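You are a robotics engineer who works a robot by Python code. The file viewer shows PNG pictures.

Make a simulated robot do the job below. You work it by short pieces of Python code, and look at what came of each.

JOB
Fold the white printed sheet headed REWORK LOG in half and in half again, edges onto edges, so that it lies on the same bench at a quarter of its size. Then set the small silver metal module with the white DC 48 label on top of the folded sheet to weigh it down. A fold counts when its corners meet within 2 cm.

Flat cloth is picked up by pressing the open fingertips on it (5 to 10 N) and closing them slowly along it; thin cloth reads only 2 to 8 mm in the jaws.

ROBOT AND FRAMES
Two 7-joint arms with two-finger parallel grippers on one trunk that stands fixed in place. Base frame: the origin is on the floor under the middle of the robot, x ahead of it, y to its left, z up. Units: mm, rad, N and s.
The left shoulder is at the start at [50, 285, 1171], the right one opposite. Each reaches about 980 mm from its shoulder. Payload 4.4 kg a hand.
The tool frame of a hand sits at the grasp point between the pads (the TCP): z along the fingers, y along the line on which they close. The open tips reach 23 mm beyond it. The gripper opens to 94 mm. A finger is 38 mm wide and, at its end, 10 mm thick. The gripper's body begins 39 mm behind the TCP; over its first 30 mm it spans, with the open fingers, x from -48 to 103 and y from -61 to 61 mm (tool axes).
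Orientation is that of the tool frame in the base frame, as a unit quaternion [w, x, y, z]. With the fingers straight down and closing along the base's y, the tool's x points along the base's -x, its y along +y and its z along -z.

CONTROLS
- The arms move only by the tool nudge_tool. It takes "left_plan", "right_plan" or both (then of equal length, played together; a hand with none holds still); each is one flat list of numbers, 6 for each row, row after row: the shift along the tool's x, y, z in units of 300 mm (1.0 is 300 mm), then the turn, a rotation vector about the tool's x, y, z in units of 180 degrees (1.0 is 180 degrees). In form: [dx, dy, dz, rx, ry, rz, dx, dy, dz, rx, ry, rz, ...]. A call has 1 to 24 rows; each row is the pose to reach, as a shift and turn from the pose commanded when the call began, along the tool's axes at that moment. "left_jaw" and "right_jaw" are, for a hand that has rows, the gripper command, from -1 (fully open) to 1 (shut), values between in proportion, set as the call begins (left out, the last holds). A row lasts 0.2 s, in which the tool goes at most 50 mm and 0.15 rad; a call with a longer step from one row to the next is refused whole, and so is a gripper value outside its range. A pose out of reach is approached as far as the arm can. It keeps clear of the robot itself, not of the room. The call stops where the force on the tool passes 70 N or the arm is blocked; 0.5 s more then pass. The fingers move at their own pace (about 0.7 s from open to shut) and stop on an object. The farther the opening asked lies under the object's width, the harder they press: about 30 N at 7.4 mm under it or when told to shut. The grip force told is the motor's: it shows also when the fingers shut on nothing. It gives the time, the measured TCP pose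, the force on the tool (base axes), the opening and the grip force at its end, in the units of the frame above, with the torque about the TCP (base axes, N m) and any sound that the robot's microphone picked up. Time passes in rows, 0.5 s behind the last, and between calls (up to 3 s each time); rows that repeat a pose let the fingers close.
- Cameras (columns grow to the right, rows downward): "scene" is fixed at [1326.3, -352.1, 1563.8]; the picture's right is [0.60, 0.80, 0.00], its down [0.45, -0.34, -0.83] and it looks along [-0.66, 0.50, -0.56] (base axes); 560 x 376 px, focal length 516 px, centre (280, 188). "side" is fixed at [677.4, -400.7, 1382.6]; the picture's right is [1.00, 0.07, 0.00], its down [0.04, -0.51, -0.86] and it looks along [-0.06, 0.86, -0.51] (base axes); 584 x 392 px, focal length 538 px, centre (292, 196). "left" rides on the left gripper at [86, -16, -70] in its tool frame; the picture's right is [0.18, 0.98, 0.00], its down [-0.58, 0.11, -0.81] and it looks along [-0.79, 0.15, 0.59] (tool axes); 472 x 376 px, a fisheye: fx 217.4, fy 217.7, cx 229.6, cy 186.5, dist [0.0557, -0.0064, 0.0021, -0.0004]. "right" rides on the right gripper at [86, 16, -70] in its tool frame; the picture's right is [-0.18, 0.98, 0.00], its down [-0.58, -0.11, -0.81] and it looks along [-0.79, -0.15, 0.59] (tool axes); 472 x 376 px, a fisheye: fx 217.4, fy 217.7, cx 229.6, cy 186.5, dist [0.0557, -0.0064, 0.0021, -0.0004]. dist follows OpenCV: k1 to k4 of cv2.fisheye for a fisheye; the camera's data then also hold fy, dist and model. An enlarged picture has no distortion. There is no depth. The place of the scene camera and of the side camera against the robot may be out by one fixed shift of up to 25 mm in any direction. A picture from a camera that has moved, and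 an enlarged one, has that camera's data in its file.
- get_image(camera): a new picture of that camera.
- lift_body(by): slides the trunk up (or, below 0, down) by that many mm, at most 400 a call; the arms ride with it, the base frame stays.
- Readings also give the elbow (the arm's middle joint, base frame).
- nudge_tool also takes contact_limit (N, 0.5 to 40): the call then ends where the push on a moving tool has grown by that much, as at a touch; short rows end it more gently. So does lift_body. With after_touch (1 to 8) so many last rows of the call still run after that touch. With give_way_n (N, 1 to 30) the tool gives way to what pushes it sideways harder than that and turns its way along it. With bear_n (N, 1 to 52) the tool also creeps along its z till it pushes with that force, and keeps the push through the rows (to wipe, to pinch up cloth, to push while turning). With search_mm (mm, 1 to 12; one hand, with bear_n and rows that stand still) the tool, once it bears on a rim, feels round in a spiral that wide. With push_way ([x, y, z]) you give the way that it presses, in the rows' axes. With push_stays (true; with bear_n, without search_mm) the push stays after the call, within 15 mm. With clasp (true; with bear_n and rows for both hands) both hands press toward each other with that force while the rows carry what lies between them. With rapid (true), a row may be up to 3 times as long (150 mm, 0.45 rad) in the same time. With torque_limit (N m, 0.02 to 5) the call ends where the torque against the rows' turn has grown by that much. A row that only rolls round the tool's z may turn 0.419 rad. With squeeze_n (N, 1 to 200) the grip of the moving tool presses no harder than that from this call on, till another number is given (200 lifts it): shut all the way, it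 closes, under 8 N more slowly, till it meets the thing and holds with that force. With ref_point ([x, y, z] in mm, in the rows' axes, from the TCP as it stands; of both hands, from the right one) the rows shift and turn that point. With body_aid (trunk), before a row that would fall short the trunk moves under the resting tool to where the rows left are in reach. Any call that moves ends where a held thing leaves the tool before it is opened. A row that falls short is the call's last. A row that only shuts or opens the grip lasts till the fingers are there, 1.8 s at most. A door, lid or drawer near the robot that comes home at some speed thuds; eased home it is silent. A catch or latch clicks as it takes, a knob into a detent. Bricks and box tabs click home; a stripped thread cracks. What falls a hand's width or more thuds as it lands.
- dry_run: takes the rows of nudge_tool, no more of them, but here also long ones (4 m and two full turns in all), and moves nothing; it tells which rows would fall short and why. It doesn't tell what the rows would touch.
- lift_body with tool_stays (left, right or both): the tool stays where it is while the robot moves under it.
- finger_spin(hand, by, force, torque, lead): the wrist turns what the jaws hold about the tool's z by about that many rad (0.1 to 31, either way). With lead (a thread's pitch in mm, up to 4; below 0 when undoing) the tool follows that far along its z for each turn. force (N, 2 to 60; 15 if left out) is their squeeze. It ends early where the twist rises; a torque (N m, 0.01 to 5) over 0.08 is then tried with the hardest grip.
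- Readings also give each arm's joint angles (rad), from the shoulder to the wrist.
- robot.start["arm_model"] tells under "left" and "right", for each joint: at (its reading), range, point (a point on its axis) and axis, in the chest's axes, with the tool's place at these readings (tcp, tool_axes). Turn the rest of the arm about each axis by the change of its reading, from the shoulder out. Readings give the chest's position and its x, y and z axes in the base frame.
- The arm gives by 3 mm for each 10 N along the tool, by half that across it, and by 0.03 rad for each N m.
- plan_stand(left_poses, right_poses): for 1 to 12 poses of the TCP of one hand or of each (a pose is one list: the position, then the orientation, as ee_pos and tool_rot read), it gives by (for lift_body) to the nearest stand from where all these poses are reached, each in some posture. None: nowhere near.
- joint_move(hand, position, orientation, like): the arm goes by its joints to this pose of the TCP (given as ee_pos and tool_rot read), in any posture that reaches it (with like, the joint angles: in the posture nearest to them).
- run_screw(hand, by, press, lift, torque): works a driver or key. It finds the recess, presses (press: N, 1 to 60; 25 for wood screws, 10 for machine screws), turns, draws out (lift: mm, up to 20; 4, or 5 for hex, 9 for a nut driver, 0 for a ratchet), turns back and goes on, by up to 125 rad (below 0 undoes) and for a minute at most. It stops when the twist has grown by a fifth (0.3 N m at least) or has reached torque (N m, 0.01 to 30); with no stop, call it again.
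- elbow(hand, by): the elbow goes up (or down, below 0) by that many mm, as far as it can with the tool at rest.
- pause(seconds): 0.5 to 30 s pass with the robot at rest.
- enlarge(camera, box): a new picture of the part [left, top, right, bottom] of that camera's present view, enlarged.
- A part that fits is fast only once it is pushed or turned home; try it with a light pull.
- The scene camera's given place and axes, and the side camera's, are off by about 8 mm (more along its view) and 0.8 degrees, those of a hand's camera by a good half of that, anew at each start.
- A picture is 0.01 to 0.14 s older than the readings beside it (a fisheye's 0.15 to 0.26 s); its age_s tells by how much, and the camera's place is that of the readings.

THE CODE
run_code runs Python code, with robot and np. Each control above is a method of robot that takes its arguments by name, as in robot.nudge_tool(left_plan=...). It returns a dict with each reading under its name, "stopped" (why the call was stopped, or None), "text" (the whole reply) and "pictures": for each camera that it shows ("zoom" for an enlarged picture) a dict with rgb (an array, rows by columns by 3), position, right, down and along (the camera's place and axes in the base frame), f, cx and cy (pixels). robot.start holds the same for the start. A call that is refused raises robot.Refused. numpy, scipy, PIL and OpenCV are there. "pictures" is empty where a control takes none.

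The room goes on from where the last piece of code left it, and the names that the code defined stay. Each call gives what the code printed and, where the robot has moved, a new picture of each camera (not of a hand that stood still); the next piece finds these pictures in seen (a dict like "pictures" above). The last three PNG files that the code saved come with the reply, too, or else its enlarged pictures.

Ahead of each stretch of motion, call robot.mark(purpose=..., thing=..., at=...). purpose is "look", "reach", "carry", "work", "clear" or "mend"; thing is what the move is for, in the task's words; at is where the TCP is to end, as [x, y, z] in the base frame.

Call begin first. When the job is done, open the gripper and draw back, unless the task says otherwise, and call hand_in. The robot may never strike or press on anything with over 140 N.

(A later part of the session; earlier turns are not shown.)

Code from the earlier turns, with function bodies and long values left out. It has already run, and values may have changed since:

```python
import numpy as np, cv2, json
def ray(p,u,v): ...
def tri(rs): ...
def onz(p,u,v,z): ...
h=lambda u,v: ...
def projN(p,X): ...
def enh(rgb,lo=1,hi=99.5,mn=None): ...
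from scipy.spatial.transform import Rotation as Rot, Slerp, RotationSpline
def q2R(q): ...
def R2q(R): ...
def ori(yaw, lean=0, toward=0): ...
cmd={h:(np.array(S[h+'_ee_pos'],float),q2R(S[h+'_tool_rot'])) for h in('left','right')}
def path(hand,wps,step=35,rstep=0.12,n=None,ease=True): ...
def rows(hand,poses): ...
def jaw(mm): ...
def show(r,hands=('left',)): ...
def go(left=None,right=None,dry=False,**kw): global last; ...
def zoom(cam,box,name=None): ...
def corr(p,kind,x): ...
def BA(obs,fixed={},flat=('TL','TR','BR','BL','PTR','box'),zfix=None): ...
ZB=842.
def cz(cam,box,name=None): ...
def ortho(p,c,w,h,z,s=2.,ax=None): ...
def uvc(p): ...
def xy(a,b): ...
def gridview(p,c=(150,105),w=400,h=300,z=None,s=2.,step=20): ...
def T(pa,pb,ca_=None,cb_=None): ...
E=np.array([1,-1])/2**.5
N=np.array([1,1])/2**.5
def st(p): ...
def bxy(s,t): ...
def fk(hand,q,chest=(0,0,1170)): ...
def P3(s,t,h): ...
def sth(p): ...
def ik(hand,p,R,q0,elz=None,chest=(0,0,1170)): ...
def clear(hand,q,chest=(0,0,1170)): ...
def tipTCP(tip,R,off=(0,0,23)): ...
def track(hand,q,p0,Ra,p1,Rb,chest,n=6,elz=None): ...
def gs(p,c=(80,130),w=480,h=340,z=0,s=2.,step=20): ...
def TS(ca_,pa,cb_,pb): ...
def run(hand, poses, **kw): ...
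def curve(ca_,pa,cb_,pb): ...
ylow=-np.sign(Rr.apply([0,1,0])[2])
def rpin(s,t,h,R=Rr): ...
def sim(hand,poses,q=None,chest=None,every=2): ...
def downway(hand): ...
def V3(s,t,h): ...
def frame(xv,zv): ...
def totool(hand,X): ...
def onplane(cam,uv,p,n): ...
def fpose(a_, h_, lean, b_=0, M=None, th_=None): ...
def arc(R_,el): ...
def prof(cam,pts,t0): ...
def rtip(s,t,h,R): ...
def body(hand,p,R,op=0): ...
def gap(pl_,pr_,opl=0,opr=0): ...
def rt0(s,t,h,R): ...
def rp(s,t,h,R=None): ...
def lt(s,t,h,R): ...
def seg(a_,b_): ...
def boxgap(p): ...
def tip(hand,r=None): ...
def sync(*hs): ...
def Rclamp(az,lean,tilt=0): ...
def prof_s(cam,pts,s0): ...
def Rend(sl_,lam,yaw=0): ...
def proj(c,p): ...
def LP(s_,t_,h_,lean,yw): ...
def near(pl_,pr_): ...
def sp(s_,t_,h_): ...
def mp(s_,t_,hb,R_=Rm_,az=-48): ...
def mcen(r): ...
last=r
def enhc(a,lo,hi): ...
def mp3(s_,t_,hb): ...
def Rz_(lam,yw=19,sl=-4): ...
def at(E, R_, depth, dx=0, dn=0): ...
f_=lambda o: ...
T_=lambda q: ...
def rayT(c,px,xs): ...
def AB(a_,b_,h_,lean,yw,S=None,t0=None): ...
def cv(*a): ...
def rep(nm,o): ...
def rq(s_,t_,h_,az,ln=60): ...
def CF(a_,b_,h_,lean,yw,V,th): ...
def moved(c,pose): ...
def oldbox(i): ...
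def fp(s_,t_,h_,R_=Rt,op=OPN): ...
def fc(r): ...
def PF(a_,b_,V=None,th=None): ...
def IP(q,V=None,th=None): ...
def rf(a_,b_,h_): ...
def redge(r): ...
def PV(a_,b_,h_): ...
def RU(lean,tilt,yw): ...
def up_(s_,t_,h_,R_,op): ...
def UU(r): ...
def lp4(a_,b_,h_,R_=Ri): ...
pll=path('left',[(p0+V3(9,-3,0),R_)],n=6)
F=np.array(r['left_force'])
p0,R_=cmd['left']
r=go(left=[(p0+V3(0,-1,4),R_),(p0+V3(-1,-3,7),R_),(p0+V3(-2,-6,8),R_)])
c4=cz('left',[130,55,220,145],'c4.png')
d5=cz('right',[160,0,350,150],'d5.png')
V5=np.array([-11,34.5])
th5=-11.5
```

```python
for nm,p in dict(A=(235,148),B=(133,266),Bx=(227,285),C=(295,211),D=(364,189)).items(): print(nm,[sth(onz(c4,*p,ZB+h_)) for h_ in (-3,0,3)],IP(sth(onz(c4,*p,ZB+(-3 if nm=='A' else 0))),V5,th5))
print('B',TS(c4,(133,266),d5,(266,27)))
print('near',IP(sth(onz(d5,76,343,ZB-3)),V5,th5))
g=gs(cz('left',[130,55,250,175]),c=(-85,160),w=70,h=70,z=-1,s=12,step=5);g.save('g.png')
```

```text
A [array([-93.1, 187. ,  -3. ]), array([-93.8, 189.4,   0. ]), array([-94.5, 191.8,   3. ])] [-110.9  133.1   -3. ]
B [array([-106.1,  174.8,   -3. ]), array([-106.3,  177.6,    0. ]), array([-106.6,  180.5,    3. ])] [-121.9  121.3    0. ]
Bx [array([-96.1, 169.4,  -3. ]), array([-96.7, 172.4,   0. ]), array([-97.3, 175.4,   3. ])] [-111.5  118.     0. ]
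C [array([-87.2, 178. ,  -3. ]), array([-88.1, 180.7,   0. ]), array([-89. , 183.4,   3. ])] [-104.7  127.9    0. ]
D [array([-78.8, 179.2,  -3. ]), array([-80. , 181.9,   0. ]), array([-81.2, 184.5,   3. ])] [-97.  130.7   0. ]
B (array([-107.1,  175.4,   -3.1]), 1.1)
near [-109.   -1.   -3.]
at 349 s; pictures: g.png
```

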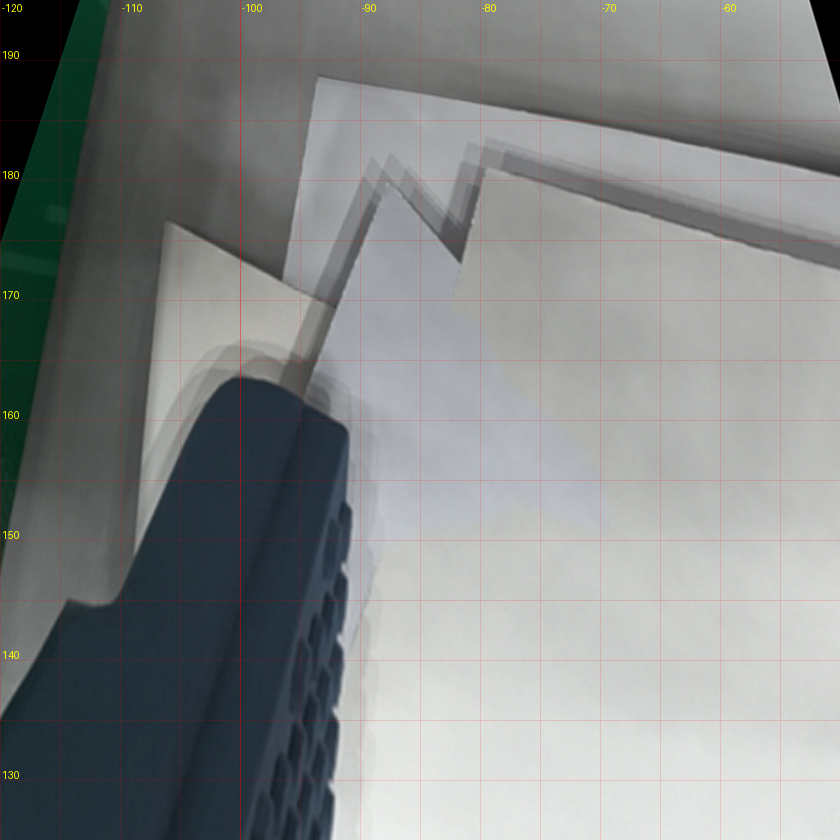

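```python
p0,R_=cmd['left']
robot.mark(purpose='mend',thing='hold the corners of the folded REWORK LOG sheet',at=[float(x) for x in p0+V3(10,-3,-3)])
r=go(left=[(p0+V3(4,-1,3),R_),(p0+V3(10,-3,2),R_),(p0+V3(11,-3,-1),R_)])
r=go(left=[cmd['left']]*3,bear_n=15,push_way=downway('left'),push_stays=True)
print(fc(r))
sync('right')
def r5(a_,b_,h_,az=32,ln=51): return rq(*PF(a_,b_,V5,th5),h_,az,ln)
def redge5(r):
    pr=np.array(r['right_ee_pos']);Rr=q2R(r['right_tool_rot'])
    return [IP(sth(pr+Rr.apply((x,ylow*11,23))),V5,th5) for x in (-19,19)]
plr=path('right',[r5(-66,8,22,28,58),r5(-75,18,32,31,52),r5(-78,20,22)],n=7)
robot.mark(purpose='mend',thing='pin the spine of the folded REWORK LOG sheet further in',at=[float(x) for x in r5(-78,20,0)[0]])
r=go(right=plr)
print(redge5(r),r['left_force'])
a2=cz('side',[170,180,300,275],'a2.png')
c3=cz('left',[110,40,350,230],'c3.png')
d5=cz('right',[130,0,370,190],'d5.png')
```

```text
t 350.0 stopped None
left pos [558.3, 391.9, 881.3] z [ 17. -46. -87.] y [ 60. -65.  46.] F [0.0, 0.3, -0.5] T [0.01, -0.02, 0.01] open 43.6 grip 0.1 elbow [219.2, 667.3, 1174.2] q [1.503, 1.194, -1.916, 1.789, 1.855, -0.782, -2.047]
chest [-1.9, -1.2, 1194.3]
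t 350.9 stopped None
left pos [557.9, 393.2, 878.8] z [ 17. -46. -87.] y [ 60. -65.  46.] F [-1.6, 0.4, 14.2] T [0.33, 0.11, 0.04] open 43.0 grip 0.0 elbow [223.9, 668.2, 1173.1] q [1.494, 1.189, -1.915, 1.784, 1.847, -0.777, -2.044]
chest [-3.1, -3.6, 1195.6]
[-88.6 164.8  -0.7]
t 353.2 stopped None
right pos [483.8, 336.6, 873.5] z [ 64.  41. -65.] y [56. 34. 76.] F [-1.0, 0.3, 0.2] T [0.0, 0.0, 0.0] open 0.0 grip 0.0 elbow [417.8, -101.1, 1113.7] q [1.379, -0.405, -1.955, 1.274, -2.587, 1.044, 0.019]
chest [-1.1, -1.1, 1194.0]
[array([-58.5,  18.2,   8. ]), array([-96.5,  19.1,   8.2])] [-3.2, -1.2, 16.5]
at 353 s; pictures: scene, right, left, side, a2.png, c3.png, d5.png
```

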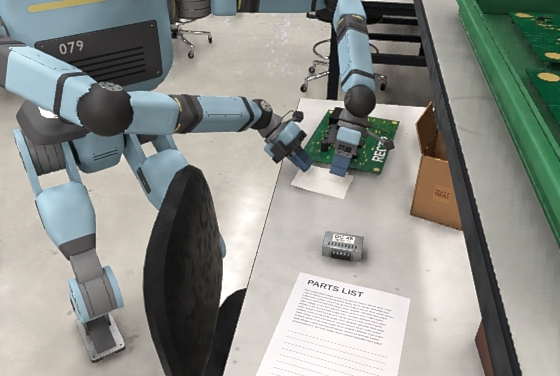

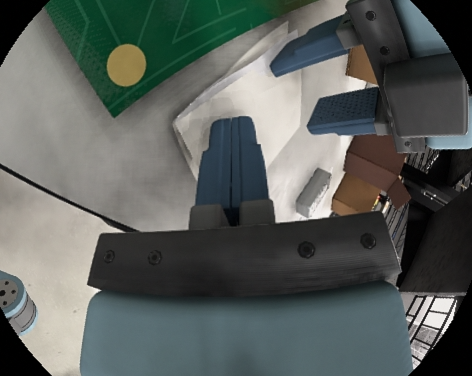

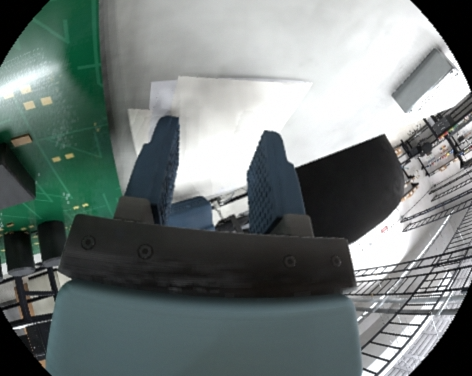

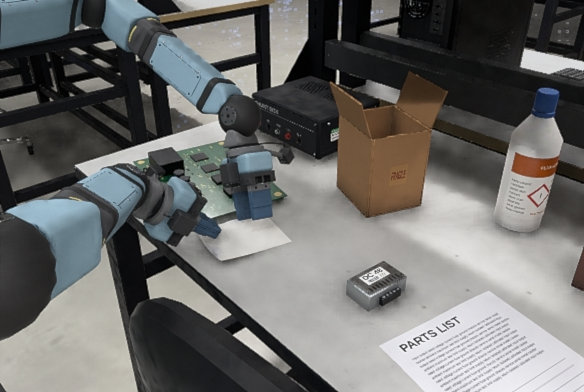

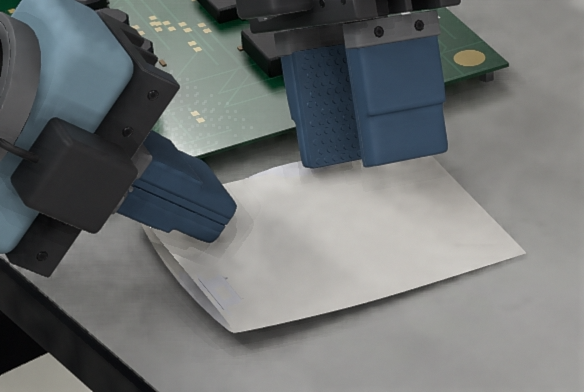

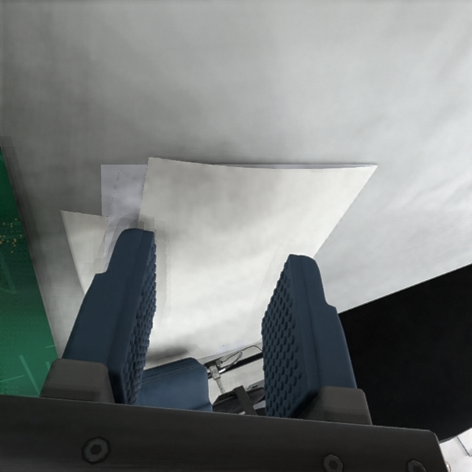

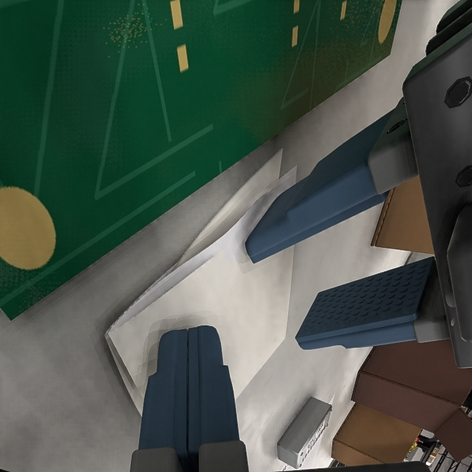

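```python
sync('right')
print('near',[IP(sth(onz(d5,106,335,ZB+h_)),V5,th5) for h_ in (0,5,10)],'V',IP(sth(onz(a2,234,333,ZB+4)),V5,th5),'K',IP(sth(onz(a2,525,253,ZB+2)),V5,th5))
pr,Rr=cmd['right']
r=go(right=[(pr-np.array([0,0,3.]),Rr),(pr-np.array([0,0,7.]),Rr)])
r=go(right=[cmd['right']]*3,bear_n=20,push_way=downway('right'),push_stays=True)
print(redge5(r))
a2=cz('side',[170,180,300,275],'a2.png')
c4=cz('left',[115,50,225,160],'c4.png')
d5=cz('right',[150,0,330,180],'d5.png')
```

```text
near [array([-108. ,    1.5,    0. ]), array([-111.3,   -0.6,    5. ]), array([-114.7,   -2.8,   10. ])] V [-9.   2.5  4. ] K [ -1.1 131.7   2. ]
t 354.1 stopped None
right pos [483.1, 337.4, 866.2] z [ 64.  41. -65.] y [56. 34. 76.] F [-0.5, -0.3, 0.3] T [-0.02, 0.0, 0.03] open 0.0 grip 0.0 elbow [417.3, -103.4, 1111.0] q [1.368, -0.408, -1.963, 1.264, -2.595, 1.037, 0.023]
chest [-1.1, -1.2, 1194.0]
t 354.8 stopped None
right pos [482.9, 337.8, 864.2] z [ 64.  41. -65.] y [55. 34. 76.] F [2.1, 0.3, 18.9] T [-0.15, -0.39, 0.01] open 0.0 grip 0.0 elbow [419.6, -99.0, 1109.6] q [1.361, -0.412, -1.97, 1.257, -2.606, 1.037, 0.026]
chest [-3.4, -1.3, 1194.7]
[array([-60. ,  18.2,  -1.2]), array([-98. ,  19.1,  -1.1])]
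at 355 s; pictures: scene, right, side, a2.png, c4.png, d5.png
```

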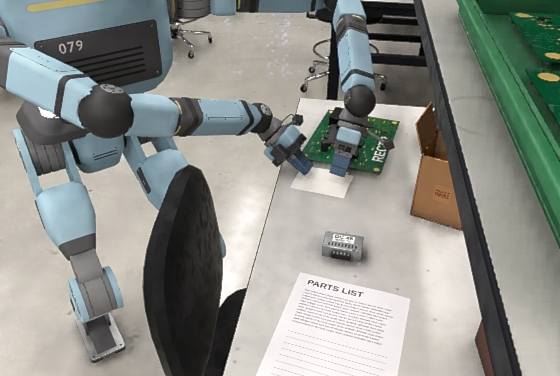

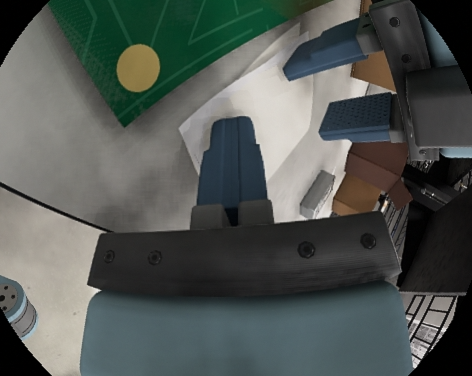

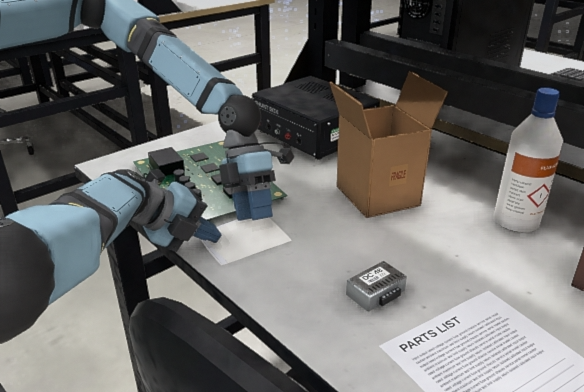

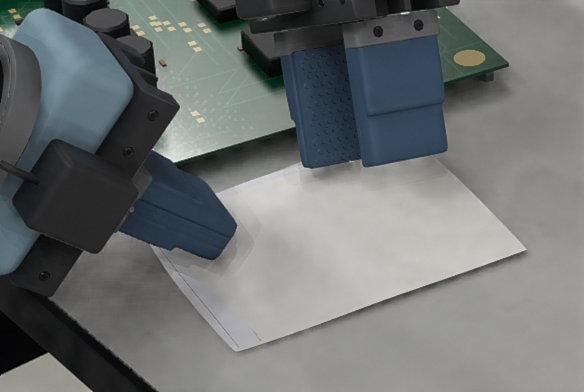

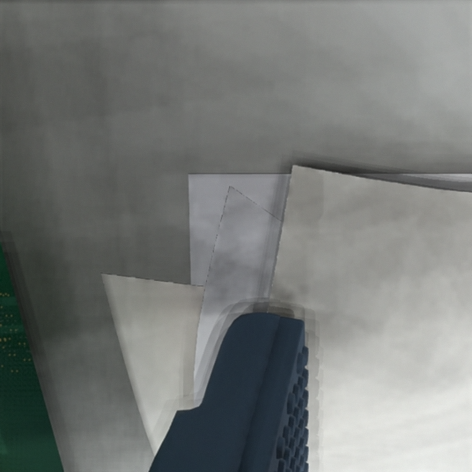

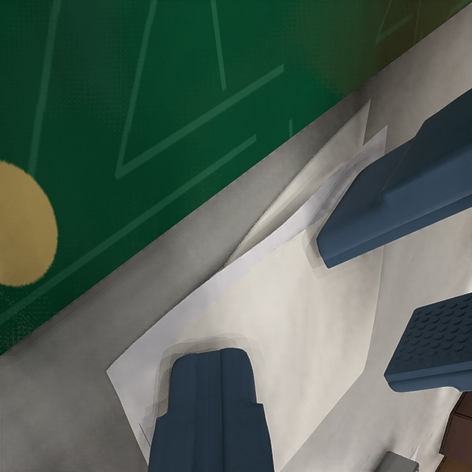

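```python
def corners(c,px,hs=dict(A=-3,B=-2,C=-1,D=0)):
    Q={k:sth(onz(c,*p,ZB+hs[k])) for k,p in px.items()}
    print({k:v[:2].round(1).tolist() for k,v in Q.items()})
    print('rel A',{k:(IP(v,V5,th5)-IP(Q['A'],V5,th5))[:2].round(1).tolist() for k,v in Q.items()})
    print({a+b:round(float(np.linalg.norm(Q[a]-Q[b])),1) for a in Q for b in Q if a<b})
    return Q
Q=corners(c4,dict(A=(189,174),B=(102,274),C=(230,187),D=(293,165)))
print('fingertip seen',sth(onz(c4,252,315,ZB-1)),fc(last),'B edge',sth(onz(c4,157,455,ZB-2)),'A edge',sth(onz(c4,191,284,ZB-3)),'C edge',sth(onz(c4,193,400,ZB-1)))
print('pcb',[sth(onz(c4,*p,ZB+4)) for p in [(2,240),(65,470)]])
```

```text
{'A': [-93.1, 185.1], 'B': [-106.6, 174.0], 'C': [-88.9, 184.1], 'D': [-81.1, 186.5]}
rel A {'A': [0.0, 0.0], 'B': [-11.1, -13.6], 'C': [4.2, -0.1], 'D': [11.4, 3.7]}
{'AB': 17.5, 'AC': 4.7, 'AD': 12.4, 'BC': 20.4, 'BD': 28.4, 'CD': 8.2}
fingertip seen [-89.  162.2  -1. ] [-87.5 165.7  -0.5] B edge [-109.6  132.6   -2. ] A edge [-96.2 168.4  -3. ] C edge [-100.9  146.3   -1. ]
pcb [array([-114.4,  186.5,    4. ]), array([-122.5,  143.9,    4. ])]
at 355 s; pictures: none, as the robot has not moved
```

```python
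sync('left')
p0,R_=cmd['left']
robot.mark(purpose='mend',thing='anchor the inner corner of the REWORK LOG sheet',at=[float(x) for x in p0+V3(-14,3,0)])
r=go(left=[(p0+V3(-1,0,8),R_),(p0+V3(-8,1,12),R_),(p0+V3(-14,2,11),R_),(p0+V3(-15,2,6),R_)])
print(fc(r))
c4=cz('left',[125,50,235,160],'c4.png')
```

```text
t 356.1 stopped None
left pos [549.4, 405.1, 879.5] z [ 17. -46. -87.] y [ 61. -65.  46.] F [-0.4, 0.3, 2.2] T [0.06, 0.05, 0.0] open 43.9 grip 0.1 elbow [205.8, 673.0, 1173.3] q [1.485, 1.227, -1.901, 1.799, 1.855, -0.789, -2.072]
chest [-2.4, -0.6, 1194.2]
[-103.4  166.9   -0.3]
at 356 s; pictures: scene, left, side, c4.png
```

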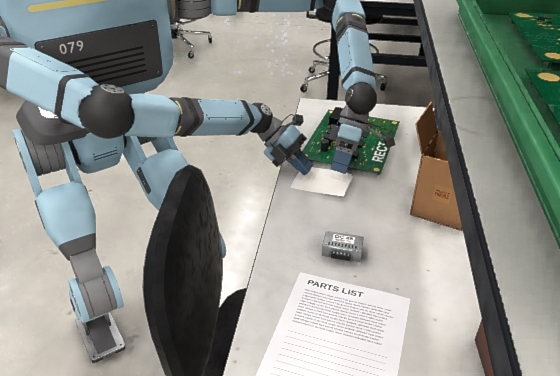

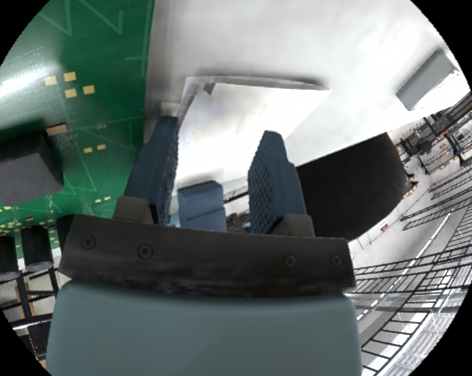

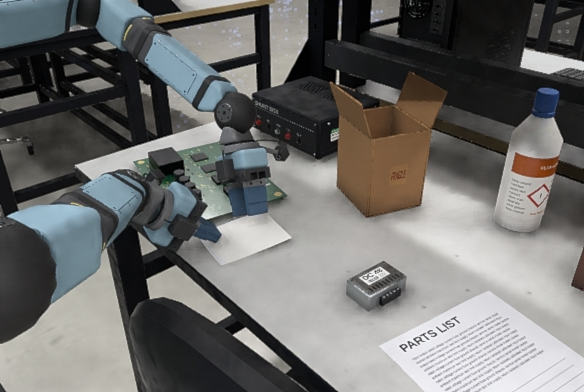

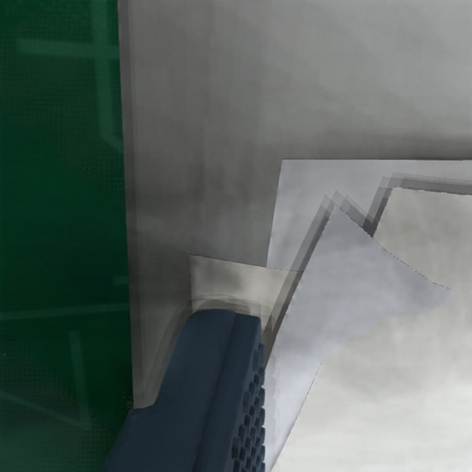

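```python
r=go(left=[cmd['left']]*3,bear_n=24,push_way=downway('left'),push_stays=True)
print(fc(r))
sync('right')
pr,Rr=cmd['right'];Vc=P3(V5[0],V5[1],0)
def rotV(deg):
    M=Rot.from_euler('z',deg,degrees=True);d=pr-Vc
    return (Vc+M.apply(d),M*Rr)
plr=[rotV(0)]+[rotV(x) for x in (0.6,1.7,2.8,3.9,5,6,6.5)]
robot.mark(purpose='mend',thing='turn the top half of the REWORK LOG sheet onto the corners',at=[float(x) for x in plr[-1][0]])
r=go(right=plr,bear_n=16,push_way=downway('right'),push_stays=True)
Fst=lambda F:np.round([np.array(F[:2])@E,np.array(F[:2])@N,F[2]],1)
print(redge5(r),Fst(r['right_force']),Fst(r['left_force']),fc(r))
a2=cz('side',[170,180,300,275],'a2.png')
c4=cz('left',[125,50,235,160],'c4.png')
d5=cz('right',[150,0,330,180],'d5.png')
```

```text
t 357.0 stopped None
left pos [549.2, 406.3, 878.8] z [ 17. -45. -87.] y [ 60. -65.  46.] F [-2.8, 0.0, 21.6] T [0.52, 0.19, 0.09] open 43.0 grip 0.2 elbow [209.0, 674.3, 1175.3] q [1.48, 1.223, -1.901, 1.796, 1.841, -0.789, -2.063]
chest [-3.1, -3.2, 1195.4]
[-104.1  167.9   -0.6]
t 359.1 stopped None
right pos [477.3, 333.9, 864.5] z [ 59.  49. -64.] y [50. 41. 77.] F [5.6, 5.7, 16.1] T [-0.01, -0.45, 0.17] open 0.0 grip 0.1 elbow [424.6, -112.7, 1114.3] q [1.377, -0.375, -1.981, 1.307, -2.623, 0.942, -0.026]
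chest [-2.9, -2.3, 1193.9]
[array([-61.2,  14. ,  -0.7]), array([-99. ,  10.1,  -0.7])] [-0.1  8.  16.1] [-0.1 -3.9 23.4] [-102.2  166.4   -1.3]
at 359 s; pictures: scene, right, side, a2.png, c4.png, d5.png
```

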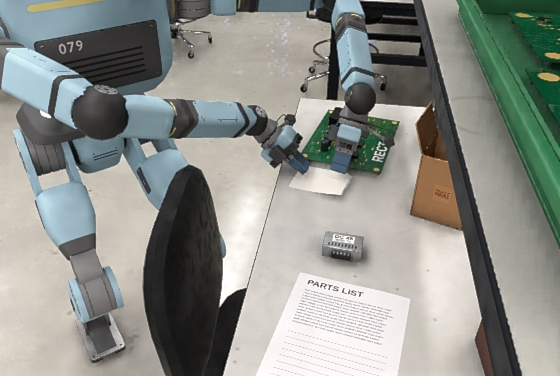

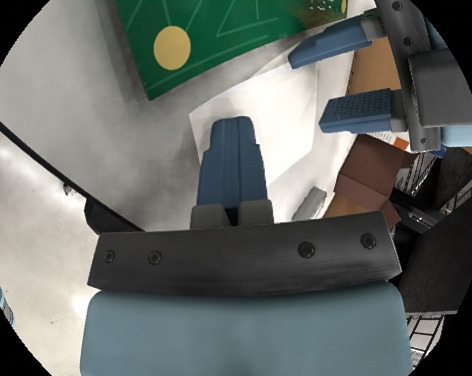

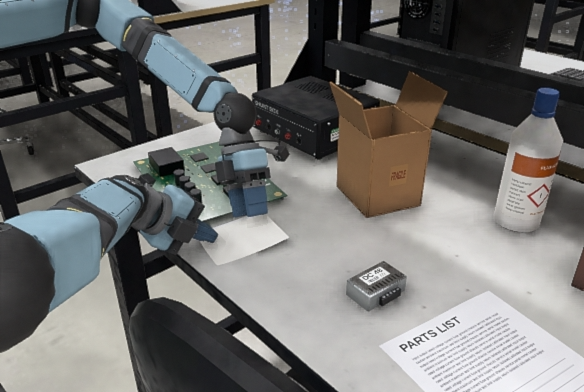

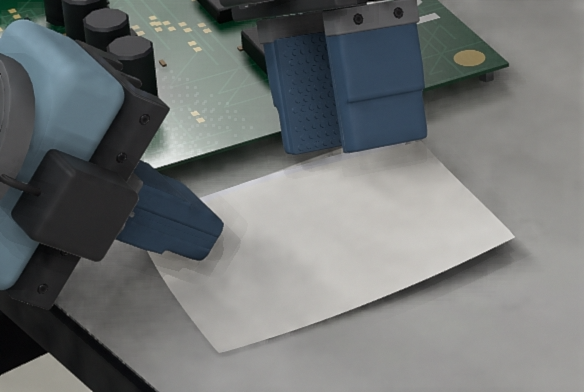

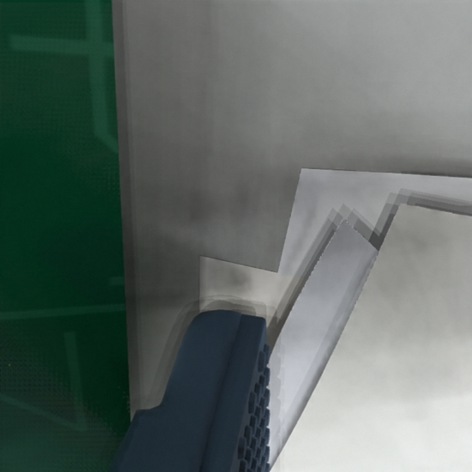

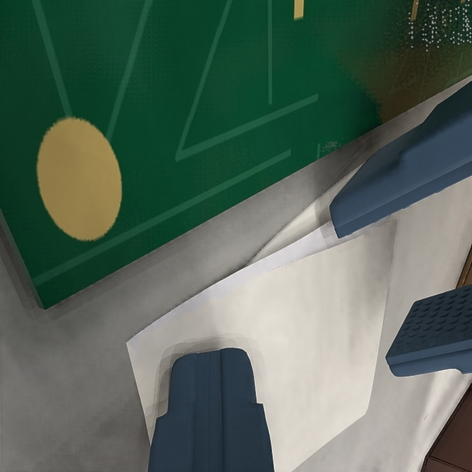

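```python
Q=corners(c4,dict(A=(301,169),B=(200,256),C=(347,220),D=(399,205)),dict(A=-3,B=-3,C=3,D=4))
print('near',[IP(sth(onz(d5,126,343,ZB+h_)),V5,th5) for h_ in (-3,0,5)],'V',IP(sth(onz(a2,220,352,ZB+2)),V5,th5),'K',[IP(sth(onz(a2,515,237,ZB+h_)),V5,th5) for h_ in (2,12)])
c5=cz('left',[160,50,350,140],'c5.png')
b2=cz('scene',[280,145,360,205],'b2.png')
print('K',IP(TS(a2,(515,237),c5,(430,186))[0],V5,th5))
```

```text
{'A': [-89.7, 184.0], 'B': [-104.4, 173.4], 'C': [-85.6, 180.2], 'D': [-78.7, 182.0]}
rel A {'A': [0.0, 0.0], 'B': [-12.2, -13.3], 'C': [4.8, -2.9], 'D': [11.3, 0.2]}
{'AB': 18.1, 'AC': 8.2, 'AD': 13.2, 'BC': 20.8, 'BD': 28.0, 'CD': 7.2}
near [array([-111.9,   -1.8,   -3. ]), array([-113.8,   -3.7,    0. ]), array([-116.9,   -7. ,    5. ])] V [-2.9 -6.3  2. ] K [array([-13.4, 133.7,   2. ]), array([ -1. , 126.9,  12. ])]
K [-11.3 141.7   2.7]
at 359 s; pictures: c5.png, b2.png
```

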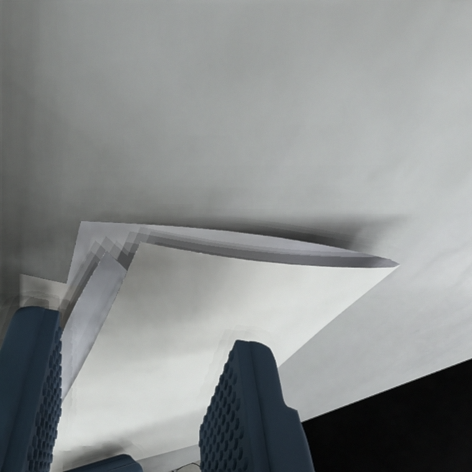

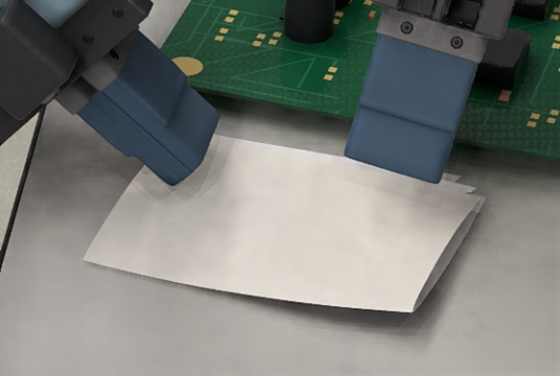

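```python
sync('left')
p0,R_=cmd['left']
Rp=RU(-2.5,-16,28)
def pin_pose(s_,t_,h_,R_=Rp,op=40): return (tipTCP(P3(s_,t_,h_),R_,(-16,-op/2,23)),R_)
hov=pin_pose(-76,152,30)
pll=path('left',[(p0+V3(0,0,16),R_),hov],step=16,rstep=0.12)
prr=(np.array(last['right_ee_pos']),q2R(last['right_tool_rot']))
print(len(pll),[gap(a,prr,44,0) for a in pll],gap(pin_pose(-76,152,0),(prr[0]+V3(26,0,0),prr[1]),44,0),gap(pin_pose(-76,152,0),(prr[0]+V3(26,16,6),prr[1]),44,0),[boxgap(a) for a in pll][-3:])
go(left=pll+[pin_pose(-76,152,0)],dry=True)
q=sim('left',pll+[pin_pose(-76,152,0)],every=4)
```

```text
10 [51, 50, 46, 42, 39, 38, 39, 40, 41, 41] 29 12 [108, 108, 107]
every row is in reach
0 0.0 [1.5, 1.23, -1.89, 1.81, 1.84, -0.81, -2.05] [-521.   98.  334.] [445, 355, 249, 399]
4 0.0 [1.6, 1.17, -1.95, 1.88, 1.44, -0.97, -1.45] [-498.  107.  349.] [445, 319, 252, 395]
8 0.0 [1.64, 1.01, -2.0, 1.84, 1.25, -1.27, -0.99] [-431.  125.  360.] [442, 267, 253, 380]
10 0.0 [1.6, 0.96, -2.03, 1.79, 1.21, -1.27, -0.93] [-413.  128.  350.] [438, 253, 242, 369]
at 359 s; pictures: scene, side
```

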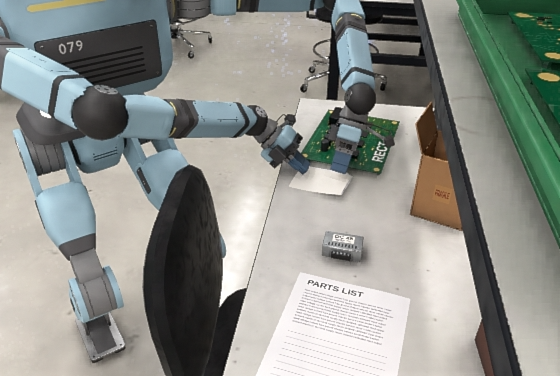

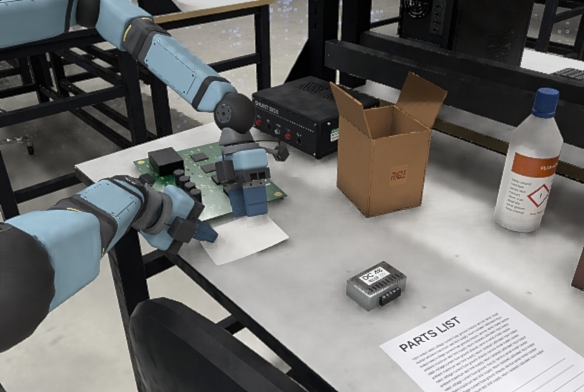

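```python
Rp=RU(-2.5,-14,28)
hov=pin_pose(-74,154,32,Rp)
pll=path('left',[(p0+V3(0,0,18),R_),hov],step=16,rstep=0.12)
robot.mark(purpose='mend',thing='pinch the inner corner of the REWORK LOG sheet toward the others',at=[float(x) for x in pin_pose(-74,154,0,Rp)[0]])
r=go(left=pll,left_jaw=jaw(40))
sync('left','right')
pr,Rr=cmd['right']
plr=path('right',[(pr+V3(27,0,0),Rr)],n=7)
r=go(right=plr,bear_n=14,push_way=downway('right'),push_stays=True)
print(redge5(r),Fst(r['right_force']))
a2=cz('side',[180,185,310,280],'a2.png')
c3=cz('left',[120,40,340,230],'c3.png')
d5=cz('right',[150,0,330,180],'d5.png')
```

```text
t 362.1 stopped None
left pos [579.6, 400.5, 891.0] z [ 11.  21. -97.] y [ 95. -30.   5.] F [0.3, 0.3, 1.1] T [-0.01, 0.01, 0.01] open 39.8 grip 0.1 elbow [296.4, 628.2, 1196.5] q [1.611, 0.993, -1.984, 1.808, 1.265, -1.281, -0.97]
chest [-1.4, -1.1, 1194.7]
t 363.9 stopped None
right pos [492.5, 314.2, 864.3] z [ 58.  48. -65.] y [51. 41. 76.] F [-3.2, 1.8, 13.4] T [-0.04, -0.2, 0.02] open 0.0 grip 0.1 elbow [433.9, -131.3, 1117.6] q [1.393, -0.326, -1.976, 1.342, -2.613, 0.925, -0.037]
chest [-1.5, -1.0, 1194.7]
[array([-36.5,  15.4,  -1.2]), array([-74.3,  11.6,  -0.9])] [-3.5 -1.  13.4]
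at 364 s; pictures: scene, right, left, side, a2.png, c3.png, d5.png
```

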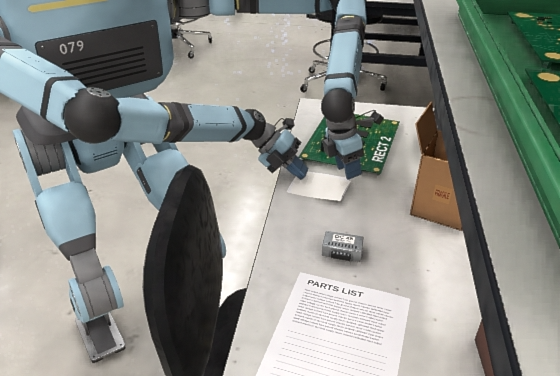

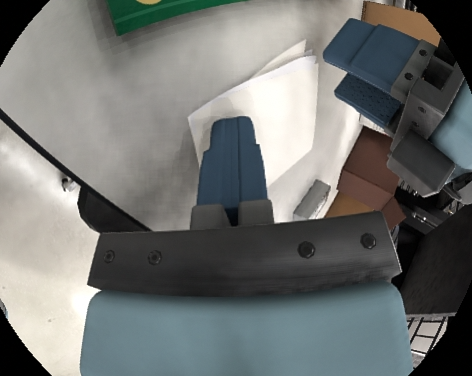

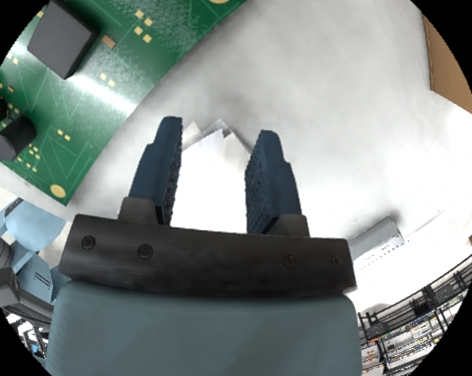

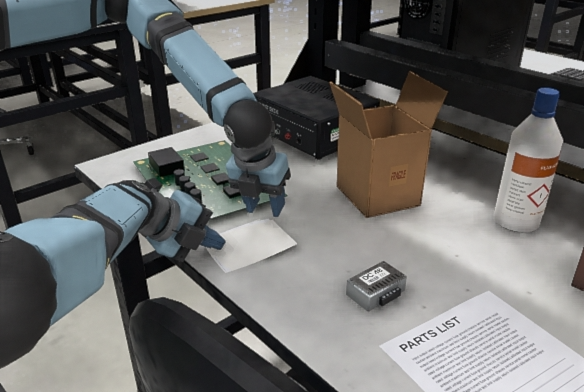

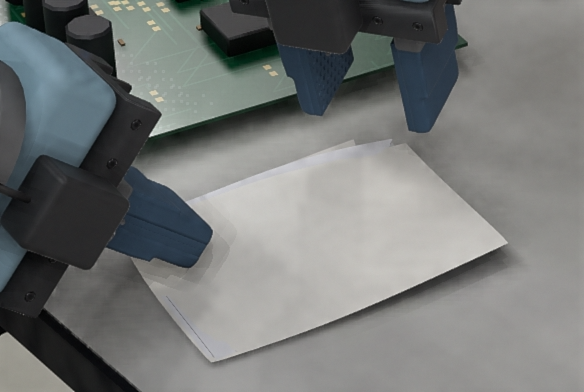

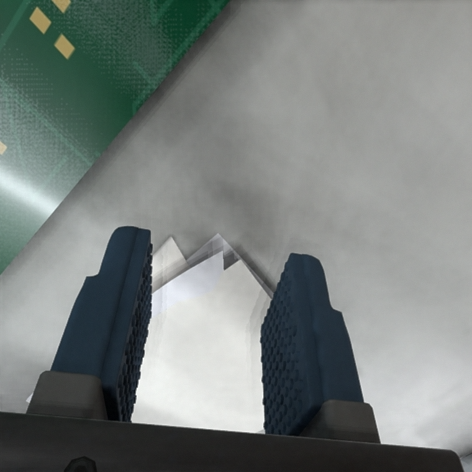

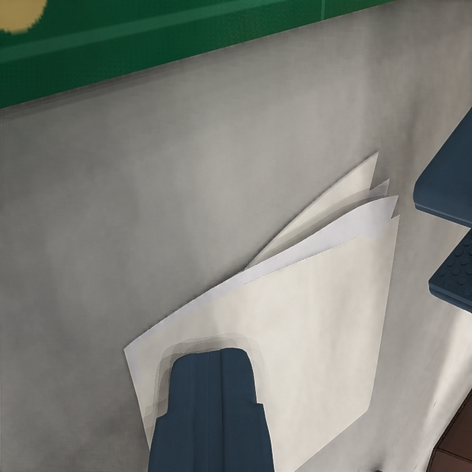

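```python
c4=cz('left',[175,105,265,185],'c4.png')
d6=cz('right',[240,30,330,120],'d6.png')
Q={}
for nm,(pa,pb) in dict(A=((219,233),(389,178)),B=((172,235),(378,151)),C=((224,250),(398,195)),D=((241,260),(400,215))).items():
    Q[nm],e=TS(c3,pa,d5,pb);print(nm,Q[nm],e,sth(onz(c3,*pa,ZB-3)))
print({a+b:round(float(np.linalg.norm(Q[a]-Q[b])),1) for a in Q for b in Q if a<b})
print('near',sth(onz(d5,123,349,ZB-2)),'V',sth(onz(a2,212,362,ZB+2)))
pL=np.array(last['left_ee_pos']);RL=q2R(last['left_tool_rot'])
for x,y in [(-19,-20),(-19,-30),(-19,20),(-19,30)]: print((x,y),sth(pL+RL.apply((x,y,23))),proj(d5,pL+RL.apply((x,y,23))).round())
g=gs(c4,c=(-65,165),w=80,h=80,z=-2,s=11,step=5);g.save('g.png')
```

```text
A [-68.6 181.5  -3. ] 1.5 [-67.  180.9  -3. ]
B [-82.3 170.3  -2.7] 1.3 [-81.  169.7  -3. ]
C [-64.5 178.9   2.3] 1.4 [-61.3 176.5  -3. ]
D [-57.1 180.    3.6] 1.4 [-53.  177.1  -3. ]
{'AB': 17.7, 'AC': 7.2, 'AD': 13.3, 'BC': 20.4, 'BD': 27.7, 'CD': 7.6}
near [-97.6  50.2  -2. ] V [ 9.5 27.8  2. ]
(-19, -20) [-73.4 151.   21.1] [416. 223.]
(-19, -30) [-82.3 146.4  20.7] [412. 201.]
(-19, 20) [-38.  169.4  23. ] [429. 290.]
(-19, 30) [-29.1 174.   23.5] [431. 302.]
at 364 s; pictures: c4.png, d6.png, g.png
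```

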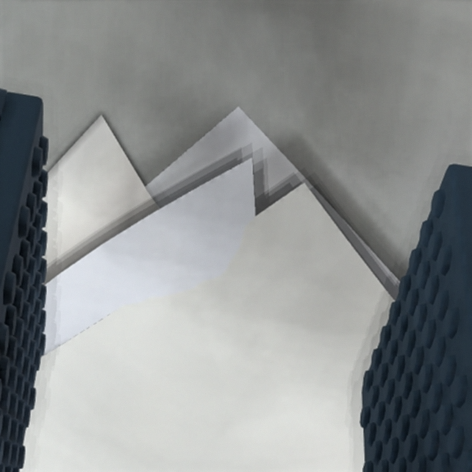

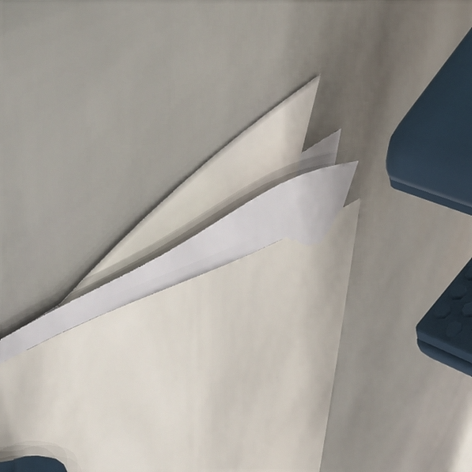

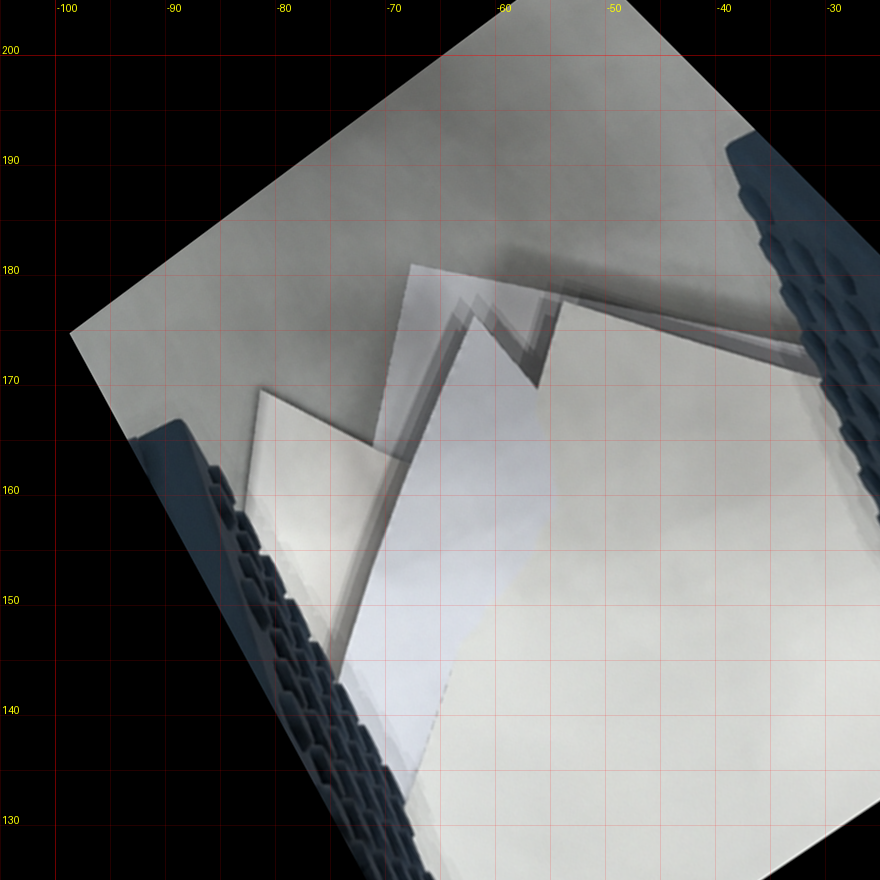

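```python
sync('left')
Rp=RU(-0.1,-14,28)
pll=path('left',[pin_pose(-79.8,149,10,Rp),pin_pose(-79.8,149,2,Rp)],n=5)
r=go(left=pll)
def tips2(r):
    pL=np.array(r['left_ee_pos']);RL=q2R(r['left_tool_rot']);o=r['left_opening']/2
    T=RL.inv().apply(r['left_torque']);F=RL.inv().apply(r['left_force'])
    return [sth(pL+RL.apply((-16,y,23))).round(1).tolist() for y in (-o,o)],'Ftool',F.round(1),'cop y',round(float((T[0]*1000+23*F[1])/F[2]),1) if abs(F[2])>3 else None
print(tips2(r))
d6=cz('right',[240,30,330,120],'d6.png')
c4=cz('left',[150,100,310,230],'c4.png')
a3=cz('side',[230,185,300,245],'a3.png')
```

```text
t 365.2 stopped None
left pos [573.4, 400.7, 870.6] z [  7.  23. -97.] y [ 96. -29.   0.] F [-0.3, 1.0, 0.8] T [-0.03, -0.02, 0.03] open 39.8 grip 0.4 elbow [300.5, 620.6, 1188.0] q [1.58, 0.97, -1.998, 1.787, 1.262, -1.295, -0.96]
chest [-1.6, -0.9, 1194.8]
([[-80.3, 148.9, 2.4], [-45.1, 167.5, 2.4]], 'Ftool', array([ 1. , -0.6, -0.6]), 'cop y', None)
at 365 s; pictures: scene, left, side, d6.png, c4.png, a3.png
```

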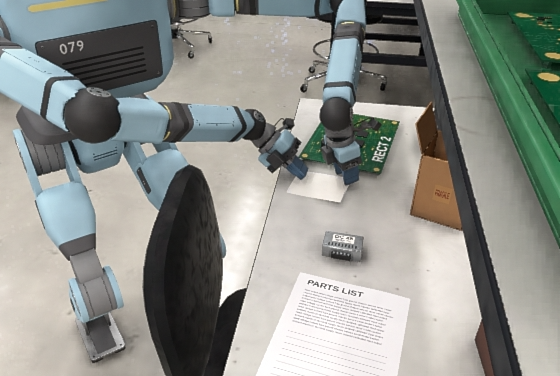

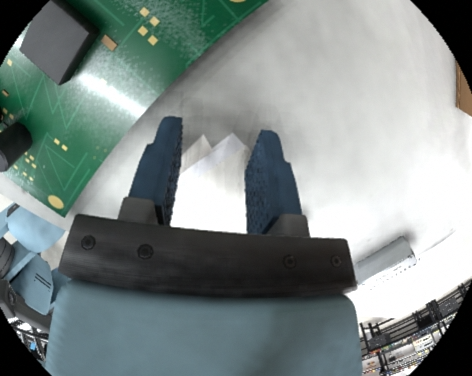

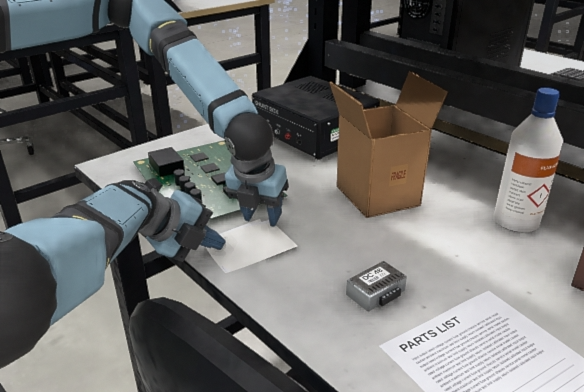

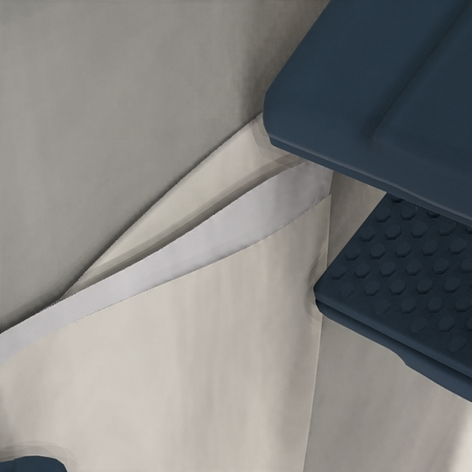

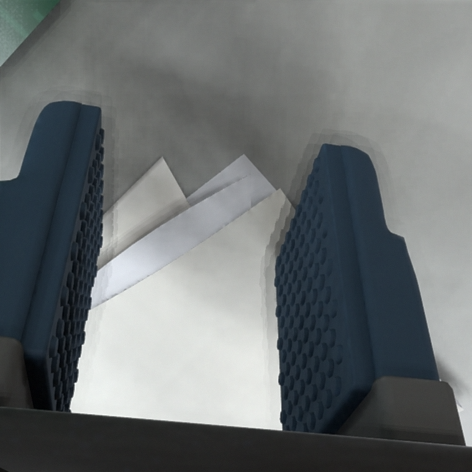

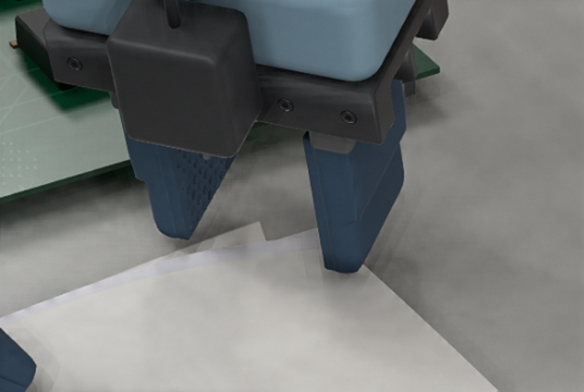

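```python
r=go(left=[pin_pose(-78.6,149,0.5,Rp)])
r=go(left=[cmd['left']]*4,bear_n=36,push_way=downway('left'),push_stays=True)
print(tips2(r))
V6=np.array([9.5,27.8]);th6=-11.8
def r6(a_,b_,h_,az=33,ln=51): return rq(*PF(a_,b_,V6,th6),h_,az,ln)
def redge6(r):
    pr=np.array(r['right_ee_pos']);Rr=q2R(r['right_tool_rot'])
    return [IP(sth(pr+Rr.apply((x,ylow*11,23))),V6,th6).tolist() for x in (-19,19)]
print(redge6(r))
d6=cz('right',[240,30,330,120],'d6.png')
c4=cz('left',[150,100,310,230],'c4.png')
a3=cz('side',[230,185,300,245],'a3.png')
```

```text
t 365.8 stopped None
left pos [574.0, 400.4, 871.2] z [  7.  23. -97.] y [ 96. -29.   0.] F [-0.6, 2.0, 1.3] T [0.03, -0.03, -0.01] open 39.8 grip 0.0 elbow [300.7, 619.0, 1187.9] q [1.578, 0.969, -1.997, 1.784, 1.262, -1.293, -0.958]
chest [-1.7, -1.0, 1194.8]
t 366.9 stopped None
left pos [575.0, 398.8, 867.3] z [  8.  23. -97.] y [ 96. -29.   1.] F [-1.4, 7.2, 35.2] T [-0.27, 0.21, -0.1] open 39.8 grip 0.0 elbow [305.0, 623.0, 1183.7] q [1.566, 0.967, -1.99, 1.775, 1.258, -1.281, -0.965]
chest [-3.6, -1.5, 1194.5]
([[-77.6, 148.7, -1.1], [-42.4, 167.3, -0.7]], 'Ftool', array([ 14.7,  -3.1, -32.6]), 'cop y', -0.7)
[[-57.2, 18.2, -0.2], [-95.0, 14.3, -0.2]]
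at 367 s; pictures: scene, side, d6.png, c4.png, a3.png
```

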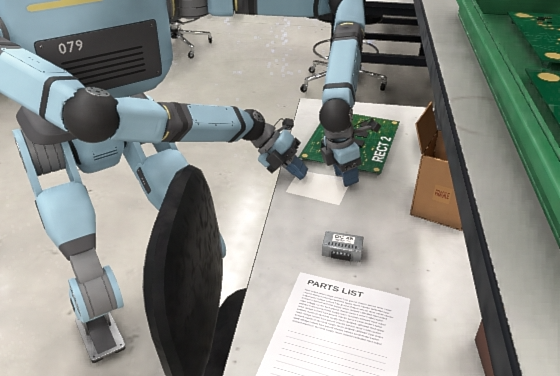

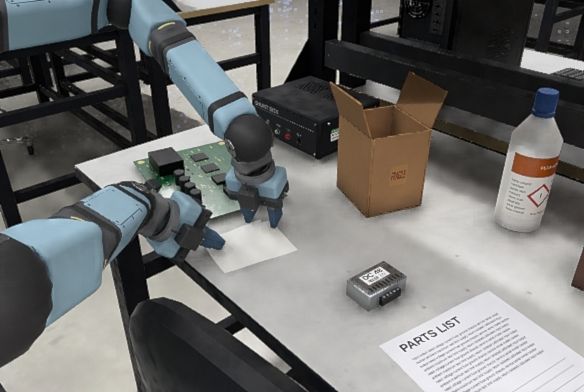

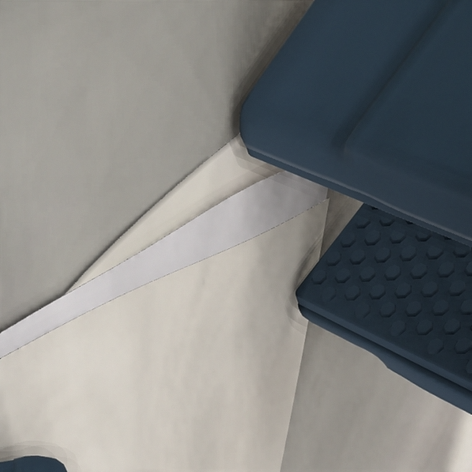

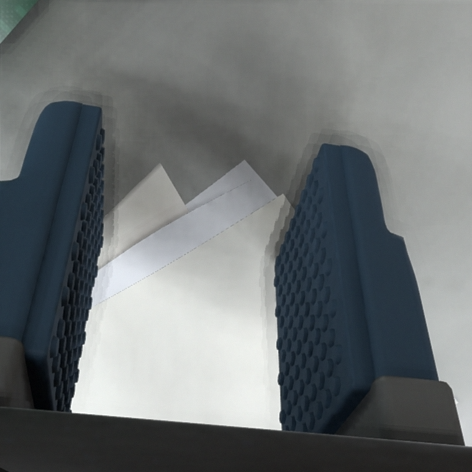

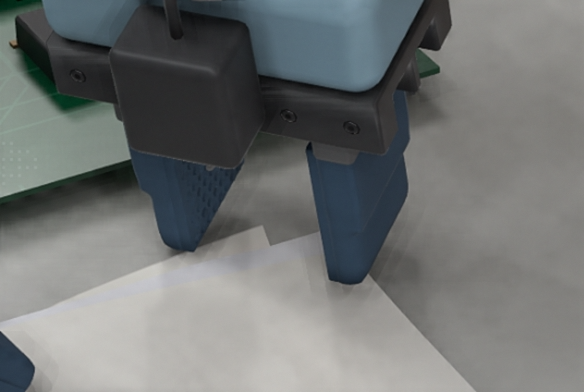

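```python
f=lambda c,p,h:sth(onz(c,*p,ZB+h))[:2].round(1).tolist()
print('side: pad corner',f(a3,(193,252),0.5),'outer',f(a3,(169,247),1),'B edge',f(a3,(165,260),0),f(a3,(210,243),0),f(a3,(263,225),0),'C edge',f(a3,(190,263),0),f(a3,(271,246),0),'f2',f(a3,(330,281),.5),f(a3,(358,283),.5),'back edge',f(a3,(368,276),0),f(a3,(440,355),0))
print('right: pad corner',f(d6,(248,155),-2.5),'outer',f(d6,(240,130),-2),'B edge',f(d6,(237,137),-3),f(d6,(150,207),-3),'C edge',f(d6,(280,172),-3),f(d6,(200,213),-3))
a4=cz('side',[240,208,272,232],'a4.png')
```

```text
side: pad corner [-80.4, 144.4] outer [-86.3, 140.5] B edge [-83.0, 136.5] [-81.5, 151.3] [-78.9, 168.2] C edge [-77.1, 140.9] [-68.8, 163.2] f2 [-43.5, 164.2] [-37.6, 169.4] back edge [-39.0, 174.1] [3.1, 164.5]
right: pad corner [-80.6, 146.0] outer [-86.0, 142.5] B edge [-84.5, 143.3] [-87.1, 118.4] C edge [-71.6, 158.1] [-78.8, 131.9]
at 367 s; pictures: a4.png
```

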